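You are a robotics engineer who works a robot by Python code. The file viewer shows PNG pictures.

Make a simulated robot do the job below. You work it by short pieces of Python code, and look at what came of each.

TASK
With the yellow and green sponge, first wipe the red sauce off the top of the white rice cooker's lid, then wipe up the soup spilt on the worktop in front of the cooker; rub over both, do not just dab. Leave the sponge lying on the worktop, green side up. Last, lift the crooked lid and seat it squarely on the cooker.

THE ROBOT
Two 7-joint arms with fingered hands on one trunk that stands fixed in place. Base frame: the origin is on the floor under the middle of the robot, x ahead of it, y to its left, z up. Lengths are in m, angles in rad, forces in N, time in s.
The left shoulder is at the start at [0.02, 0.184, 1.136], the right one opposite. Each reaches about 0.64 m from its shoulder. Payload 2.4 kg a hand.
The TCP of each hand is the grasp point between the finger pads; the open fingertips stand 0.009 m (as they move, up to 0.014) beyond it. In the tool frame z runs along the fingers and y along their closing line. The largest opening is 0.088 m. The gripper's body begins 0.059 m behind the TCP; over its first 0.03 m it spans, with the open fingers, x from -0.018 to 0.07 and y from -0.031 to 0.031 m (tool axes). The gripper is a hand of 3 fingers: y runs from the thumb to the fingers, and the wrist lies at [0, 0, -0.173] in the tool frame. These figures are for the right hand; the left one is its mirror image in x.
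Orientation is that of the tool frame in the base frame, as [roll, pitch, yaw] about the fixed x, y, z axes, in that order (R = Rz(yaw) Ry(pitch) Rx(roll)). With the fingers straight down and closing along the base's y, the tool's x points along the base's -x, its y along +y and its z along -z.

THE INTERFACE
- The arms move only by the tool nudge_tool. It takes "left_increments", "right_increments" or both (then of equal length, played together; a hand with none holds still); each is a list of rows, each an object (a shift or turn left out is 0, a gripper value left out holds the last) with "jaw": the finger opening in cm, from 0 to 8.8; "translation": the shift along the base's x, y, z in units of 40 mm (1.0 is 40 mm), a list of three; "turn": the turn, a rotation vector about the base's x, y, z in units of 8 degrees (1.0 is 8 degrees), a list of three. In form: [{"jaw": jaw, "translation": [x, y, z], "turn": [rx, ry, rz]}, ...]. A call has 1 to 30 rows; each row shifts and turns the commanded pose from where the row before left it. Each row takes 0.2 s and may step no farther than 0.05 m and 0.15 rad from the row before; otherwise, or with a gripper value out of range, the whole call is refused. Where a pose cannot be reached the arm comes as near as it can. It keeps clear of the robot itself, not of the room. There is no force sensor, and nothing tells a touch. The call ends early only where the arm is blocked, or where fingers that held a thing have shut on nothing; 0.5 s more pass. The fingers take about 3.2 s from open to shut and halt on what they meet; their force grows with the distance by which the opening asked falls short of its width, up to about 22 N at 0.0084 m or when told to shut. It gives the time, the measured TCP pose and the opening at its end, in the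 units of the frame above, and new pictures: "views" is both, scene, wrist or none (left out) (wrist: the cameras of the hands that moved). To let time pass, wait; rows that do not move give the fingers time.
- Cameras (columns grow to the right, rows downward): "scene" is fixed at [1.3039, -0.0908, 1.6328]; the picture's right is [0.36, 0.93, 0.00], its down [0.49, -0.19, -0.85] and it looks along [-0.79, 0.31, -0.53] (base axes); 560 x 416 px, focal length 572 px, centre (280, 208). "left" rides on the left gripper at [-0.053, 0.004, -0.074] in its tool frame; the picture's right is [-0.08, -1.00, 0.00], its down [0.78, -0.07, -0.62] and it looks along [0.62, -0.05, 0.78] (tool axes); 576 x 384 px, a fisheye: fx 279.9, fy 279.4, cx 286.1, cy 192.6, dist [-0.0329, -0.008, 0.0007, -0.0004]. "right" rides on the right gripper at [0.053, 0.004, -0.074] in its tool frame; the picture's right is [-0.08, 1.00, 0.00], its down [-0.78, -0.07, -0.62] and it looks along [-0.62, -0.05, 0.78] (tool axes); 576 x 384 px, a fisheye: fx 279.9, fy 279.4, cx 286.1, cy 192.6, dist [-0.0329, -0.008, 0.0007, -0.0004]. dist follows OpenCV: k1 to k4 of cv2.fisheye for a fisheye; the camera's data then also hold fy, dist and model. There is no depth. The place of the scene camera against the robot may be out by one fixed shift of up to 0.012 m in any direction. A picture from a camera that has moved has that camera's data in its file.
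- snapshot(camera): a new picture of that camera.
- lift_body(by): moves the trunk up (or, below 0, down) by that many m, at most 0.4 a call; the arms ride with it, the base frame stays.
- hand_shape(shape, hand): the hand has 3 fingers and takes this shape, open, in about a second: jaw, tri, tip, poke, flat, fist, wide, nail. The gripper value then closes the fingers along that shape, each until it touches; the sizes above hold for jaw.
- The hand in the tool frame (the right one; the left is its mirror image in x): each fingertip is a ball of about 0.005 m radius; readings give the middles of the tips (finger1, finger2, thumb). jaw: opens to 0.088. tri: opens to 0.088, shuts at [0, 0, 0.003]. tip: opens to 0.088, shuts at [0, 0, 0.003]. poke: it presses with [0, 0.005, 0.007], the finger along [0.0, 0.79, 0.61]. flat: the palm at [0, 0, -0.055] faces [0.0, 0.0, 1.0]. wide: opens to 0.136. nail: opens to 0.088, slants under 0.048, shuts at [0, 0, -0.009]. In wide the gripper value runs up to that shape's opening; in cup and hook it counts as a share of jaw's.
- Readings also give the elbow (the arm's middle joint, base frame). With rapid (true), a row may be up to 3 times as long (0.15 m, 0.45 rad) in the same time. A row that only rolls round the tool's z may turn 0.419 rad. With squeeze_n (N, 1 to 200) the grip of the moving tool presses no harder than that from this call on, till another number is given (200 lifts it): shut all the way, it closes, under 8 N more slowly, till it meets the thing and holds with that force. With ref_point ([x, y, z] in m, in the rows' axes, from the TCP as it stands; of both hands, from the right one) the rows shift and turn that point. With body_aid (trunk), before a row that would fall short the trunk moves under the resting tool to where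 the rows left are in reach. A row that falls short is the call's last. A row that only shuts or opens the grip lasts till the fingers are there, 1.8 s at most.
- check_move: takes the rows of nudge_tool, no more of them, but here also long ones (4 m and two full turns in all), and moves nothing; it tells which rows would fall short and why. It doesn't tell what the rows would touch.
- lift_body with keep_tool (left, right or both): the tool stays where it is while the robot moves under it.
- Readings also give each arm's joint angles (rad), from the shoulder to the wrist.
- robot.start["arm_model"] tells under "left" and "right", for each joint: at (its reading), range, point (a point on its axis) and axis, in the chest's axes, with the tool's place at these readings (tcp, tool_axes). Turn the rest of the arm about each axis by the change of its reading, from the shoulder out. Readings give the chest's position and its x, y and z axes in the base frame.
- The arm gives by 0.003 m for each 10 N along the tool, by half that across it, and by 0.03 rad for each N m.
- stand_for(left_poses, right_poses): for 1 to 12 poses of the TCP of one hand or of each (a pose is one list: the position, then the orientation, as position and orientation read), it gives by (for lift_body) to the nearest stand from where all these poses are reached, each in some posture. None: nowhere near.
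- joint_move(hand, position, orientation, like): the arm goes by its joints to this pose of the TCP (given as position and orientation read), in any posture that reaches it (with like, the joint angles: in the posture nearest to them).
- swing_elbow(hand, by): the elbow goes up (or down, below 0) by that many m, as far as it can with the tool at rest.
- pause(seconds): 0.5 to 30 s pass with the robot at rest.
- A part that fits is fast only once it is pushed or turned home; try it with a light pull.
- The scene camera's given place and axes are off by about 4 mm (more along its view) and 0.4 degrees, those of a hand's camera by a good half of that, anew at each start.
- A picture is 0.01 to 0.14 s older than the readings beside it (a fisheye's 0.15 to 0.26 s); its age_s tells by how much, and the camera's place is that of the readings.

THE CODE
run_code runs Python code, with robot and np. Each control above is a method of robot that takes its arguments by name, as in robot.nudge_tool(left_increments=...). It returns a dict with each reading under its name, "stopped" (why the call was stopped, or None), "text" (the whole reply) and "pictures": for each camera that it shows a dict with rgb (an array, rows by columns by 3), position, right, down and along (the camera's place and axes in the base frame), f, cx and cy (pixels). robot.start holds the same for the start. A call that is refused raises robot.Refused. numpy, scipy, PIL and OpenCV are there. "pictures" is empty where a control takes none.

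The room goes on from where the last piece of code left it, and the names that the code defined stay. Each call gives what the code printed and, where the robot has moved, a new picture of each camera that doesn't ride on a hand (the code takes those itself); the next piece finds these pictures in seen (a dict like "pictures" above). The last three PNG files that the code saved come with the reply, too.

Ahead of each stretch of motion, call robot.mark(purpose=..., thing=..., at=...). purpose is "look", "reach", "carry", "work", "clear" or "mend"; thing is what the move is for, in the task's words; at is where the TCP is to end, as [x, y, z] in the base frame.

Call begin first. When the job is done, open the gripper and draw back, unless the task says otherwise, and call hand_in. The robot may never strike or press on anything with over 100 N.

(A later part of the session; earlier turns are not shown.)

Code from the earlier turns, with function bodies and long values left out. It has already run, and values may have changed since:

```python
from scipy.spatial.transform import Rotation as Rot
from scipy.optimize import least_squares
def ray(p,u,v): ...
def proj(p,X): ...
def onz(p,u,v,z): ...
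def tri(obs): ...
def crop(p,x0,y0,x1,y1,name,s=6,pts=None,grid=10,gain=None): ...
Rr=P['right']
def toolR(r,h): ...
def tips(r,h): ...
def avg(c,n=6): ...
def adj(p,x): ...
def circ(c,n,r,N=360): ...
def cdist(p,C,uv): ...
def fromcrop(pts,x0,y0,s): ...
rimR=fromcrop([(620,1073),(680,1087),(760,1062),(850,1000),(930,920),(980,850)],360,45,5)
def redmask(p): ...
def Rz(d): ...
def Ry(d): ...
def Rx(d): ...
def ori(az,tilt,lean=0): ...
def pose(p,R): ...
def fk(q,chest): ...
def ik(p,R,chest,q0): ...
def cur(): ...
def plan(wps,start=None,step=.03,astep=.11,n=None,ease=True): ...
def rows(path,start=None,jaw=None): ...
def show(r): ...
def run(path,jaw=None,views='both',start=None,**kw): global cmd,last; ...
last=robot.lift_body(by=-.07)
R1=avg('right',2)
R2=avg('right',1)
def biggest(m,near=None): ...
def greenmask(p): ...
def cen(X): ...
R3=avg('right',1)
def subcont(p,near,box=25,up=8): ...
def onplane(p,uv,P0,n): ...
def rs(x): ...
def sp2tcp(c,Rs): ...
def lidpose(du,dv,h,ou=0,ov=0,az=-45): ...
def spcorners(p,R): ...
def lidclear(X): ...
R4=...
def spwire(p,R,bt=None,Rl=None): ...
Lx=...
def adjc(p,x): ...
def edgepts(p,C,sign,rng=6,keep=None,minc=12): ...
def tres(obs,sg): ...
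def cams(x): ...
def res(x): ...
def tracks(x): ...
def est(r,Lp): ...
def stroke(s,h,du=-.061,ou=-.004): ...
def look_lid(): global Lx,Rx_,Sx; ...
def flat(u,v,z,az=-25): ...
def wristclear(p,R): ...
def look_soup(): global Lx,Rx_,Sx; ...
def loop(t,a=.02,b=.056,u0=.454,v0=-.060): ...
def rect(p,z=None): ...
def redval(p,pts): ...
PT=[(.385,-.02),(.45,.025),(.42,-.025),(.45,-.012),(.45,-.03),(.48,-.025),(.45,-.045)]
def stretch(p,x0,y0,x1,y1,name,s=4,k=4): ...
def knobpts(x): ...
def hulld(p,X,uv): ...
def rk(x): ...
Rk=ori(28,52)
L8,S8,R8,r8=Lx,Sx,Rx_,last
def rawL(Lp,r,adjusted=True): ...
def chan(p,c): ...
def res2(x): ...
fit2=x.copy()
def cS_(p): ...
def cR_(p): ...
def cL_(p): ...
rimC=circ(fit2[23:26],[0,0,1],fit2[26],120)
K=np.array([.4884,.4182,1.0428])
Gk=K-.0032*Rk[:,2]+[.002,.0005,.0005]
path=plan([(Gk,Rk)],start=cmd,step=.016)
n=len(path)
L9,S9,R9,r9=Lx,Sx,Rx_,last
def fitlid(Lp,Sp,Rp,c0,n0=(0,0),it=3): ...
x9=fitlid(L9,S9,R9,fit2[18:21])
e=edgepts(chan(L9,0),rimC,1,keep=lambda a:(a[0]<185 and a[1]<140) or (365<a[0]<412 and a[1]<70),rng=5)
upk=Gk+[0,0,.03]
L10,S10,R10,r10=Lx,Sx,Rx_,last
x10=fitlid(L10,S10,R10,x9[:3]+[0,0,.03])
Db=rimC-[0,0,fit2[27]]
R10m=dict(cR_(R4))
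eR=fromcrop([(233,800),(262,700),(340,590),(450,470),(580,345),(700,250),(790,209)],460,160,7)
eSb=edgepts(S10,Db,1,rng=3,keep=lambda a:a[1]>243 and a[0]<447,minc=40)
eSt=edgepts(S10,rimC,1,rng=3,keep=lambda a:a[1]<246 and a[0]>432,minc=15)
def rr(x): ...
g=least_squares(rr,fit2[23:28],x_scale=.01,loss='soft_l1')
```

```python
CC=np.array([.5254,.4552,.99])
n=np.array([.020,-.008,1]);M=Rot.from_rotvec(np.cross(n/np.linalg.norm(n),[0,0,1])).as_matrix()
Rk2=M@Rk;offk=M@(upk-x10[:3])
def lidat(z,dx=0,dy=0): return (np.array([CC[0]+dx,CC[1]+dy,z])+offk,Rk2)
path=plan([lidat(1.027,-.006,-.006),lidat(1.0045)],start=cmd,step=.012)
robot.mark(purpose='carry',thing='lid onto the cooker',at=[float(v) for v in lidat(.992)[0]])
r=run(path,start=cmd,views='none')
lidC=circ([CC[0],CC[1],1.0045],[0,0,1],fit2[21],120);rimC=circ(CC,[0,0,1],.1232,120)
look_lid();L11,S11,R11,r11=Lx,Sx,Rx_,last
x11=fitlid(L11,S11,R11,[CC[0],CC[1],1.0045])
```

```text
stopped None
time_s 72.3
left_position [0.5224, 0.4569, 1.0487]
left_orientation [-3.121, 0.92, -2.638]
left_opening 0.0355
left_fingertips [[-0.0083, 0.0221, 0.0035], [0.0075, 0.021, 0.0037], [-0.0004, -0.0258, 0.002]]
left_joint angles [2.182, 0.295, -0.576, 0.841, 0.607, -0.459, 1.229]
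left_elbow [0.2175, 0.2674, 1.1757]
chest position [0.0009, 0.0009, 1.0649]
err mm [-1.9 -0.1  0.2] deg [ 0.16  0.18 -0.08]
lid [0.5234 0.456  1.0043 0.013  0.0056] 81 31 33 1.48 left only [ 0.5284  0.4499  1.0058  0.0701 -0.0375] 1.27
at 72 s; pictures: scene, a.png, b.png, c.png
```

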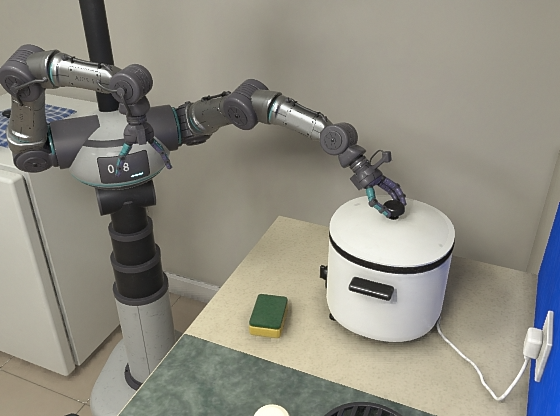

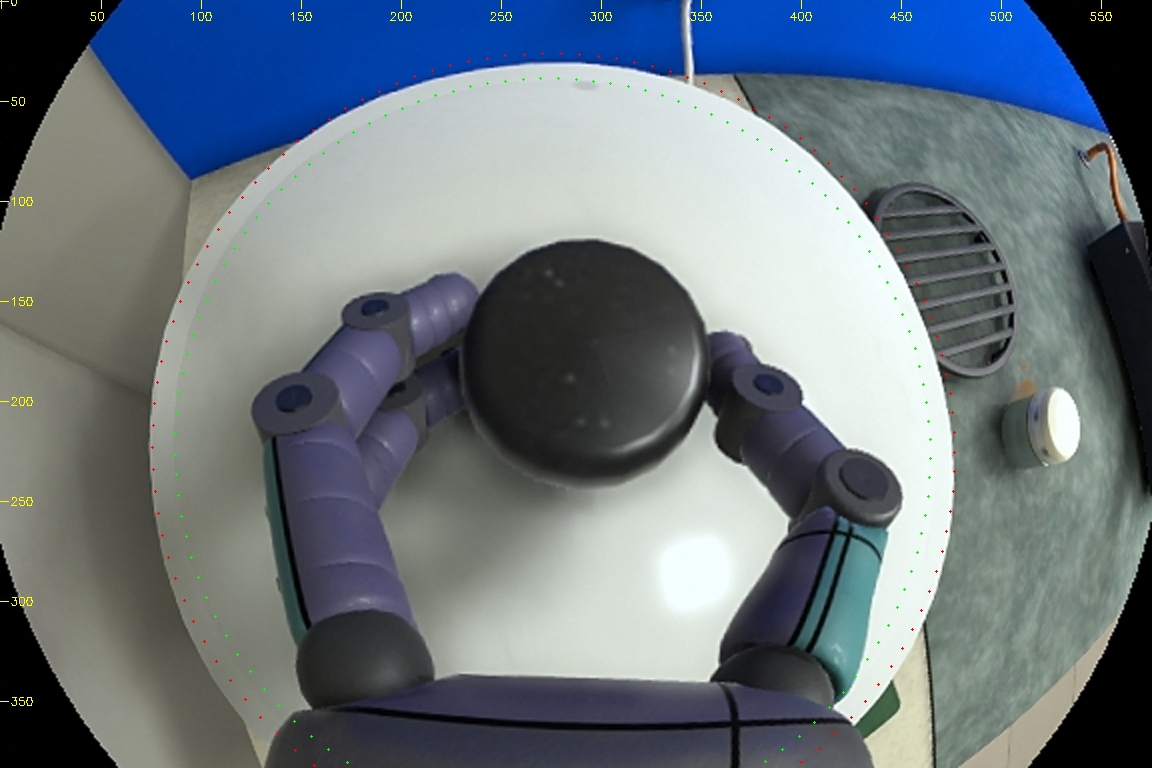

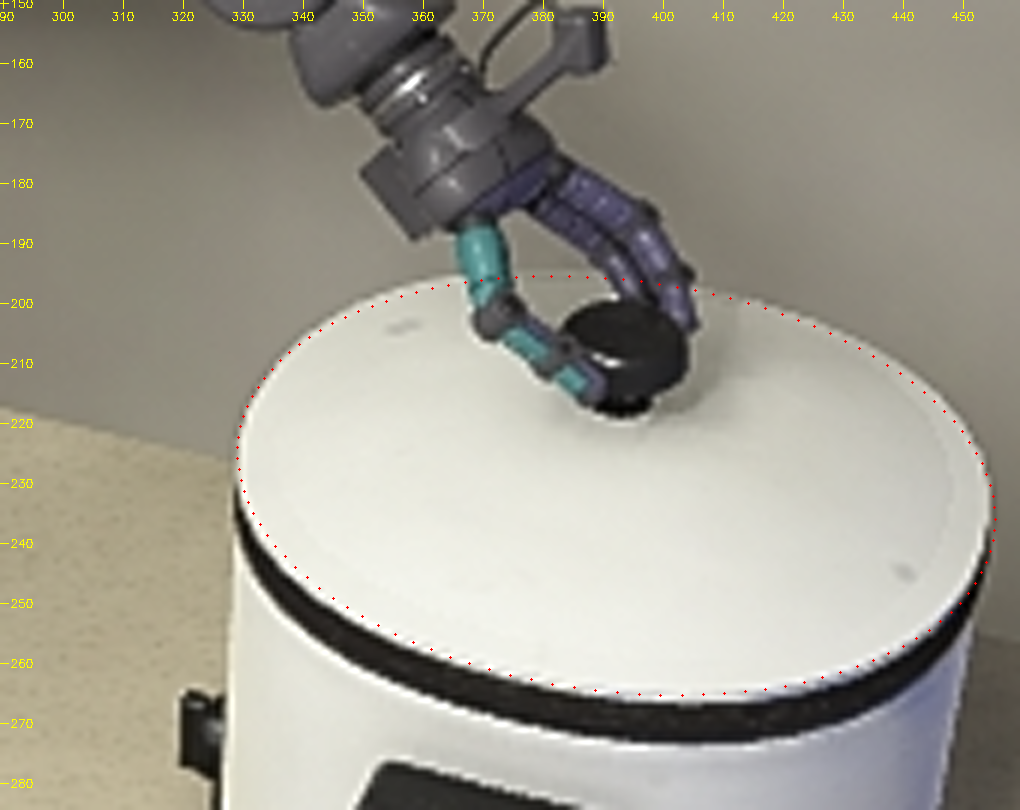

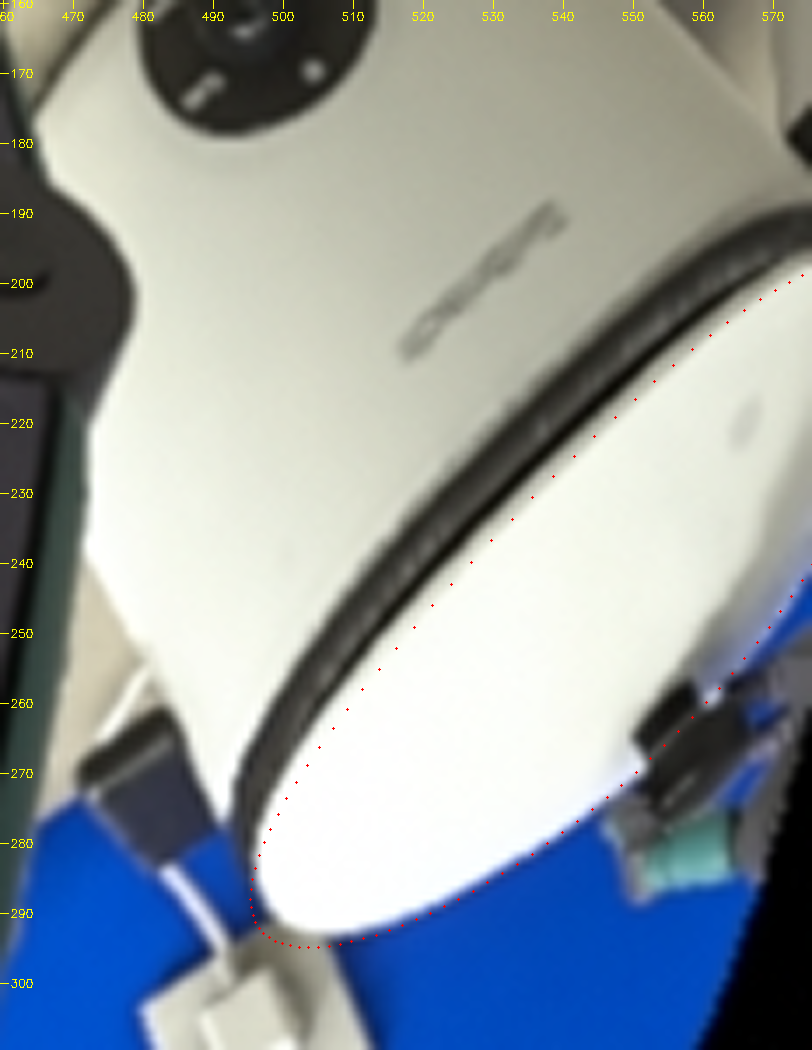

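```python
dx,dy=.002,-.0009
path=[lidat(z,dx,dy) for z in(1.0035,1.001,.998,.995,.9925,.991)]
robot.mark(purpose='carry',thing='lid onto the cooker',at=[float(v) for v in path[-1][0]])
r=run(path,start=cmd,views='none')
lidC=circ([CC[0],CC[1],.9934],[0,0,1],fit2[21],120)
look_lid();L12,S12,R12,r12=Lx,Sx,Rx_,last
x12=fitlid(L12,S12,R12,[CC[0],CC[1],.9934])
```

```text
stopped None
time_s 73.9
left_position [0.5265, 0.4553, 1.0365]
left_orientation [-3.12, 0.92, -2.634]
left_opening 0.0355
left_fingertips [[-0.0083, 0.0221, 0.0035], [0.008, 0.0197, 0.0029], [-0.0004, -0.0258, 0.002]]
left_joint angles [2.155, 0.298, -0.557, 0.845, 0.614, -0.428, 1.222]
left_elbow [0.2186, 0.2688, 1.1714]
chest position [0.0006, 0.0008, 1.0649]
err mm [ 0.2 -0.8  1.5] deg [0.13 0.16 0.1 ]
lid [ 0.5261  0.454   0.9928 -0.0084  0.0101] 81 31 33 1.49 left only [ 0.5318  0.448   0.9942  0.0534 -0.0333] 1.28
at 74 s; pictures: scene, a.png, b.png, c.png
```

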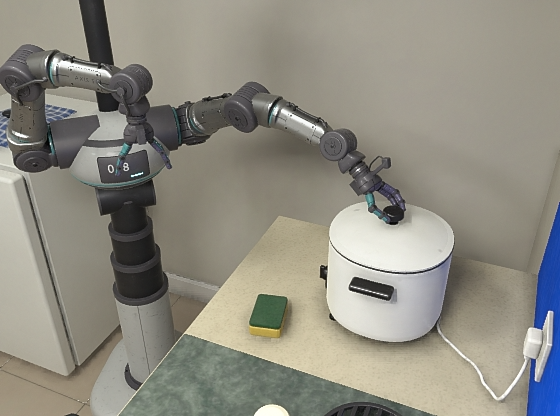

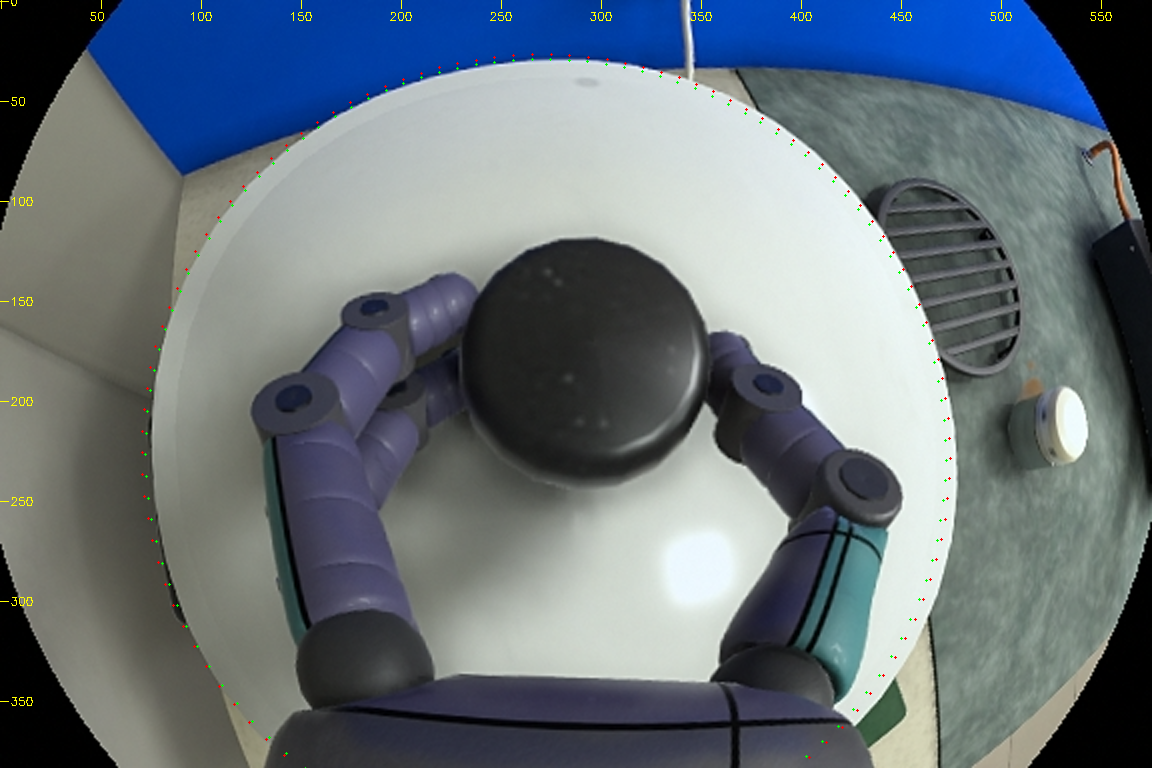

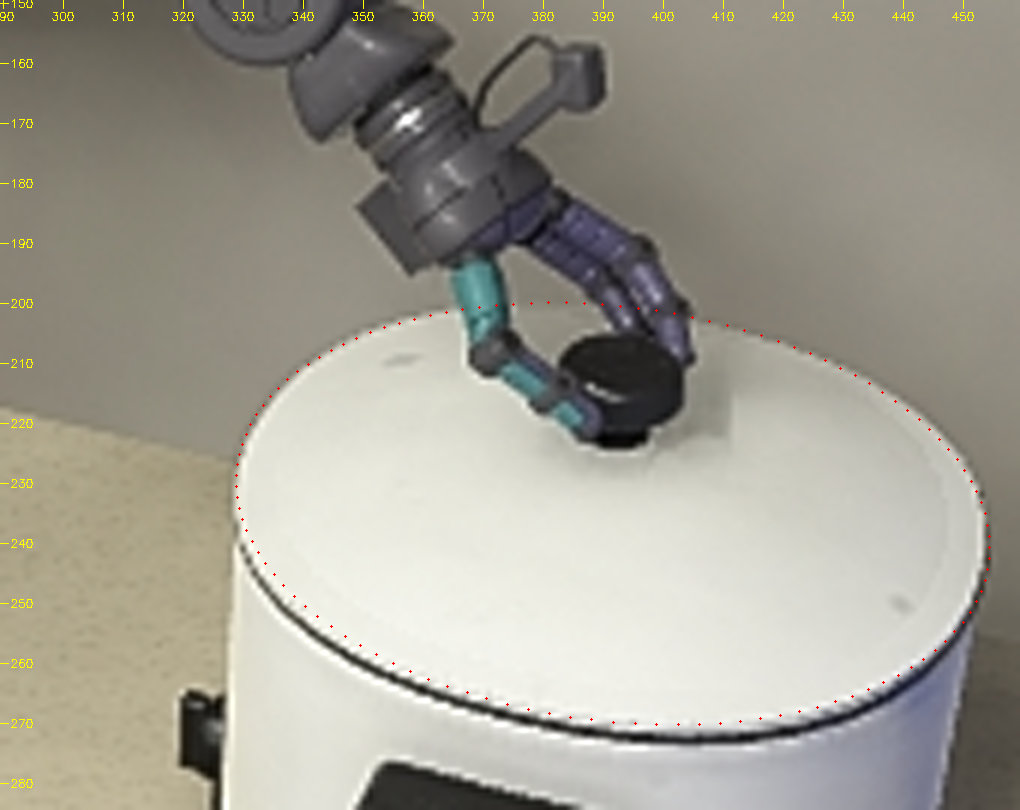

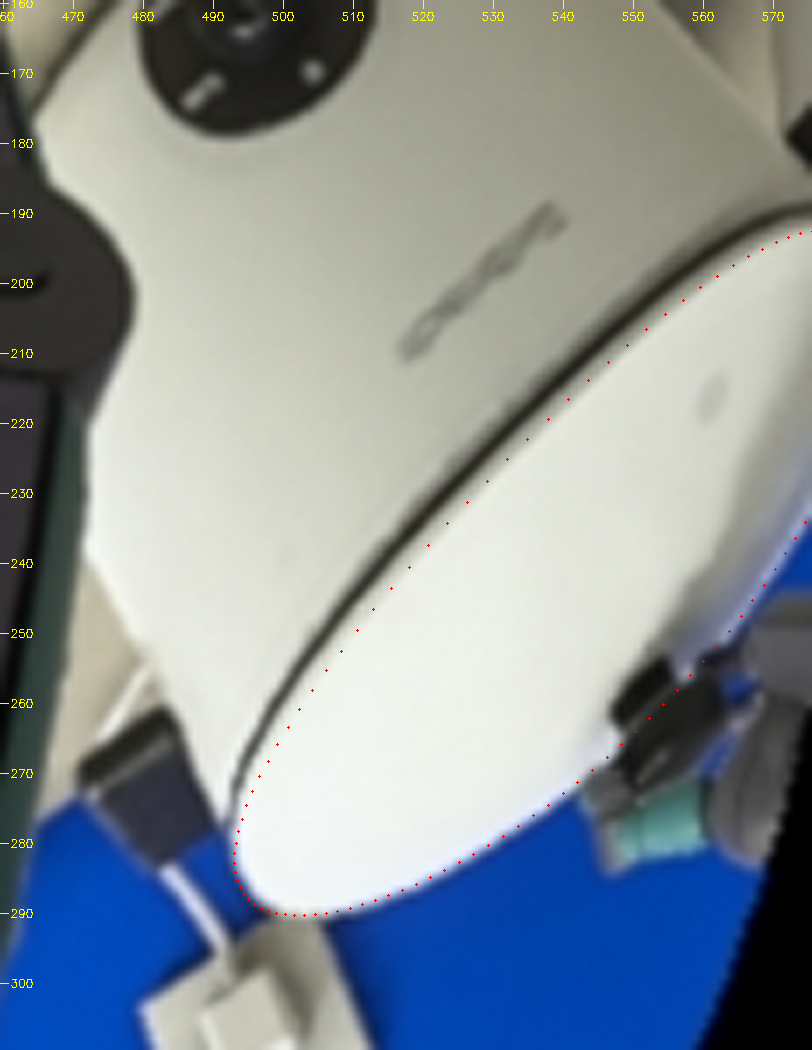

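```python
p0,Rc=cmd
back=p0-.13*Rc[:,2]+[0,0,.015]
robot.mark(purpose='clear',thing='lid',at=[float(v) for v in back])
path=[cmd]+plan([(back,Rc)],start=cmd,step=.028)
r=run(path,start=cmd,jaw=[6.8]+[8.8]*(len(path)-1),views='none')
look_lid()
crop(Lx,0,0,576,384,'a.png',2,grid=0)
crop(Sx,220,170,470,360,'b.png',4,grid=0)
crop(Rx_,350,40,576,310,'c.png',4,grid=0)
x13=fitlid(Lx,Sx,Rx_,[CC[0],CC[1],.9934])
print(redval(Rx_,PT+[(.42,-.06),(.45,-.07),(.48,-.07),(.44,-.1)]),redval(Sx,PT+[(.42,-.06),(.45,-.07),(.48,-.07),(.44,-.09)]))
```

```text
stopped None
time_s 77.9
left_position [0.4333, 0.4089, 1.1269]
left_orientation [-3.121, 0.918, -2.636]
left_opening 0.088
left_fingertips [[-0.0077, 0.0501, 0.0039], [0.0082, 0.0496, 0.0034], [-0.0005, -0.0502, 0.0028]]
left_joint angles [2.731, 0.07, -0.616, 1.506, 0.571, -0.379, 1.121]
left_elbow [0.1351, 0.2138, 1.275]
chest position [0.0006, 0.0006, 1.0649]
err mm [-1.   0.3 -1.7] deg [0.11 0.28 0.03]
lid [ 0.5257  0.4531  0.992  -0.0144  0.0147] 119 31 32 1.65 left only [ 0.5257  0.4518  0.9928 -0.0021  0.0099] 1.43
[1. 2. 3. 1. 1. 2. 1. 1. 1.] [1. 1. 1. 1. 1. 2. 0. 1. 1.]
at 78 s; pictures: scene, a.png, b.png, c.png
```

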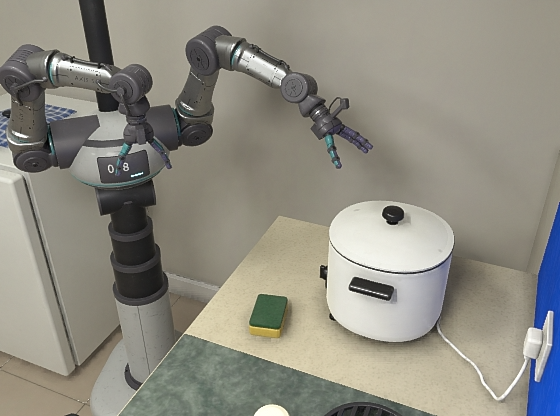

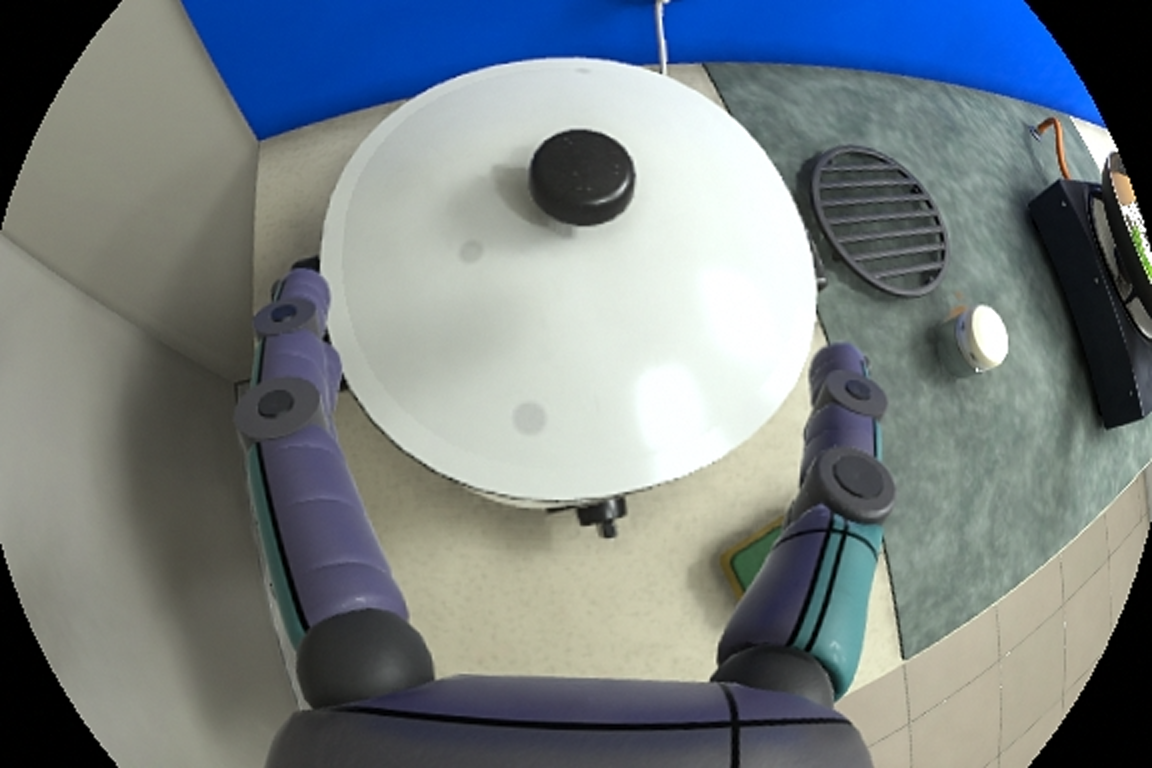

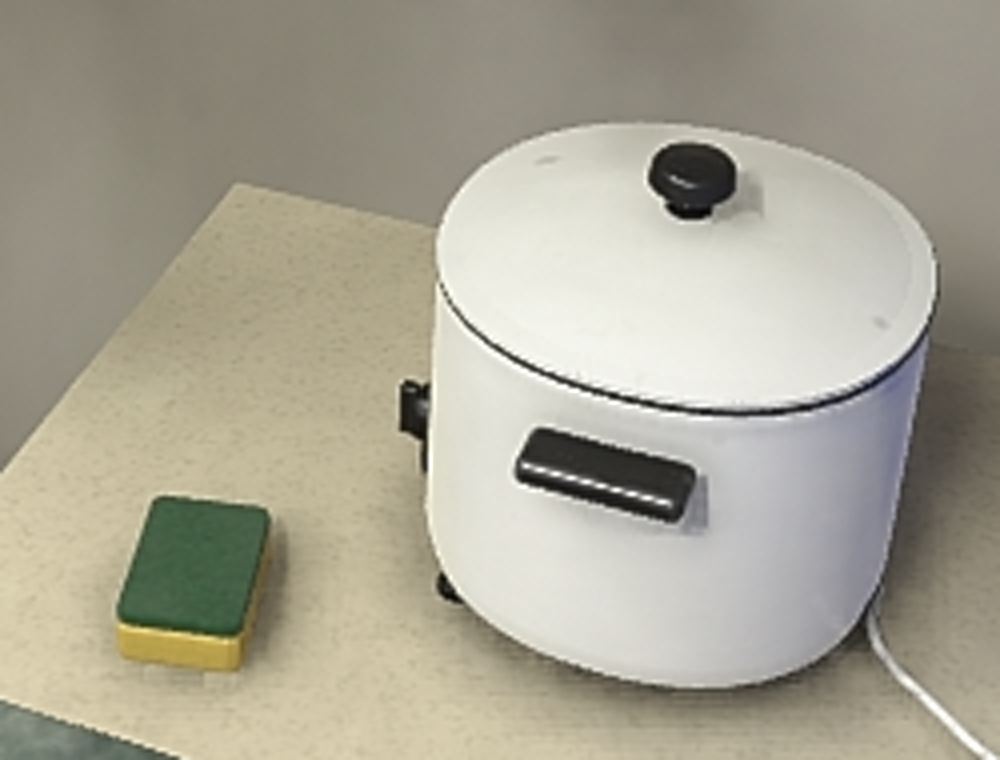

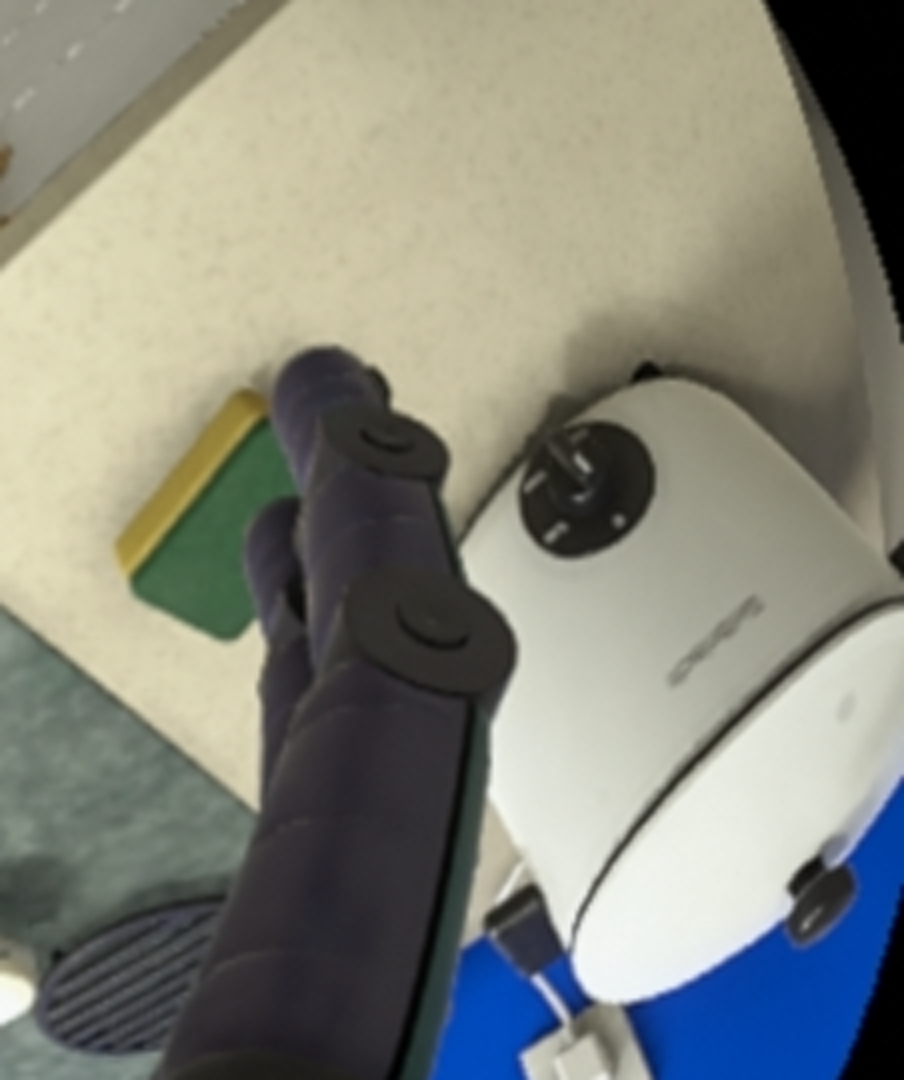

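Request:
hand_in()

```text
Handed in.
```

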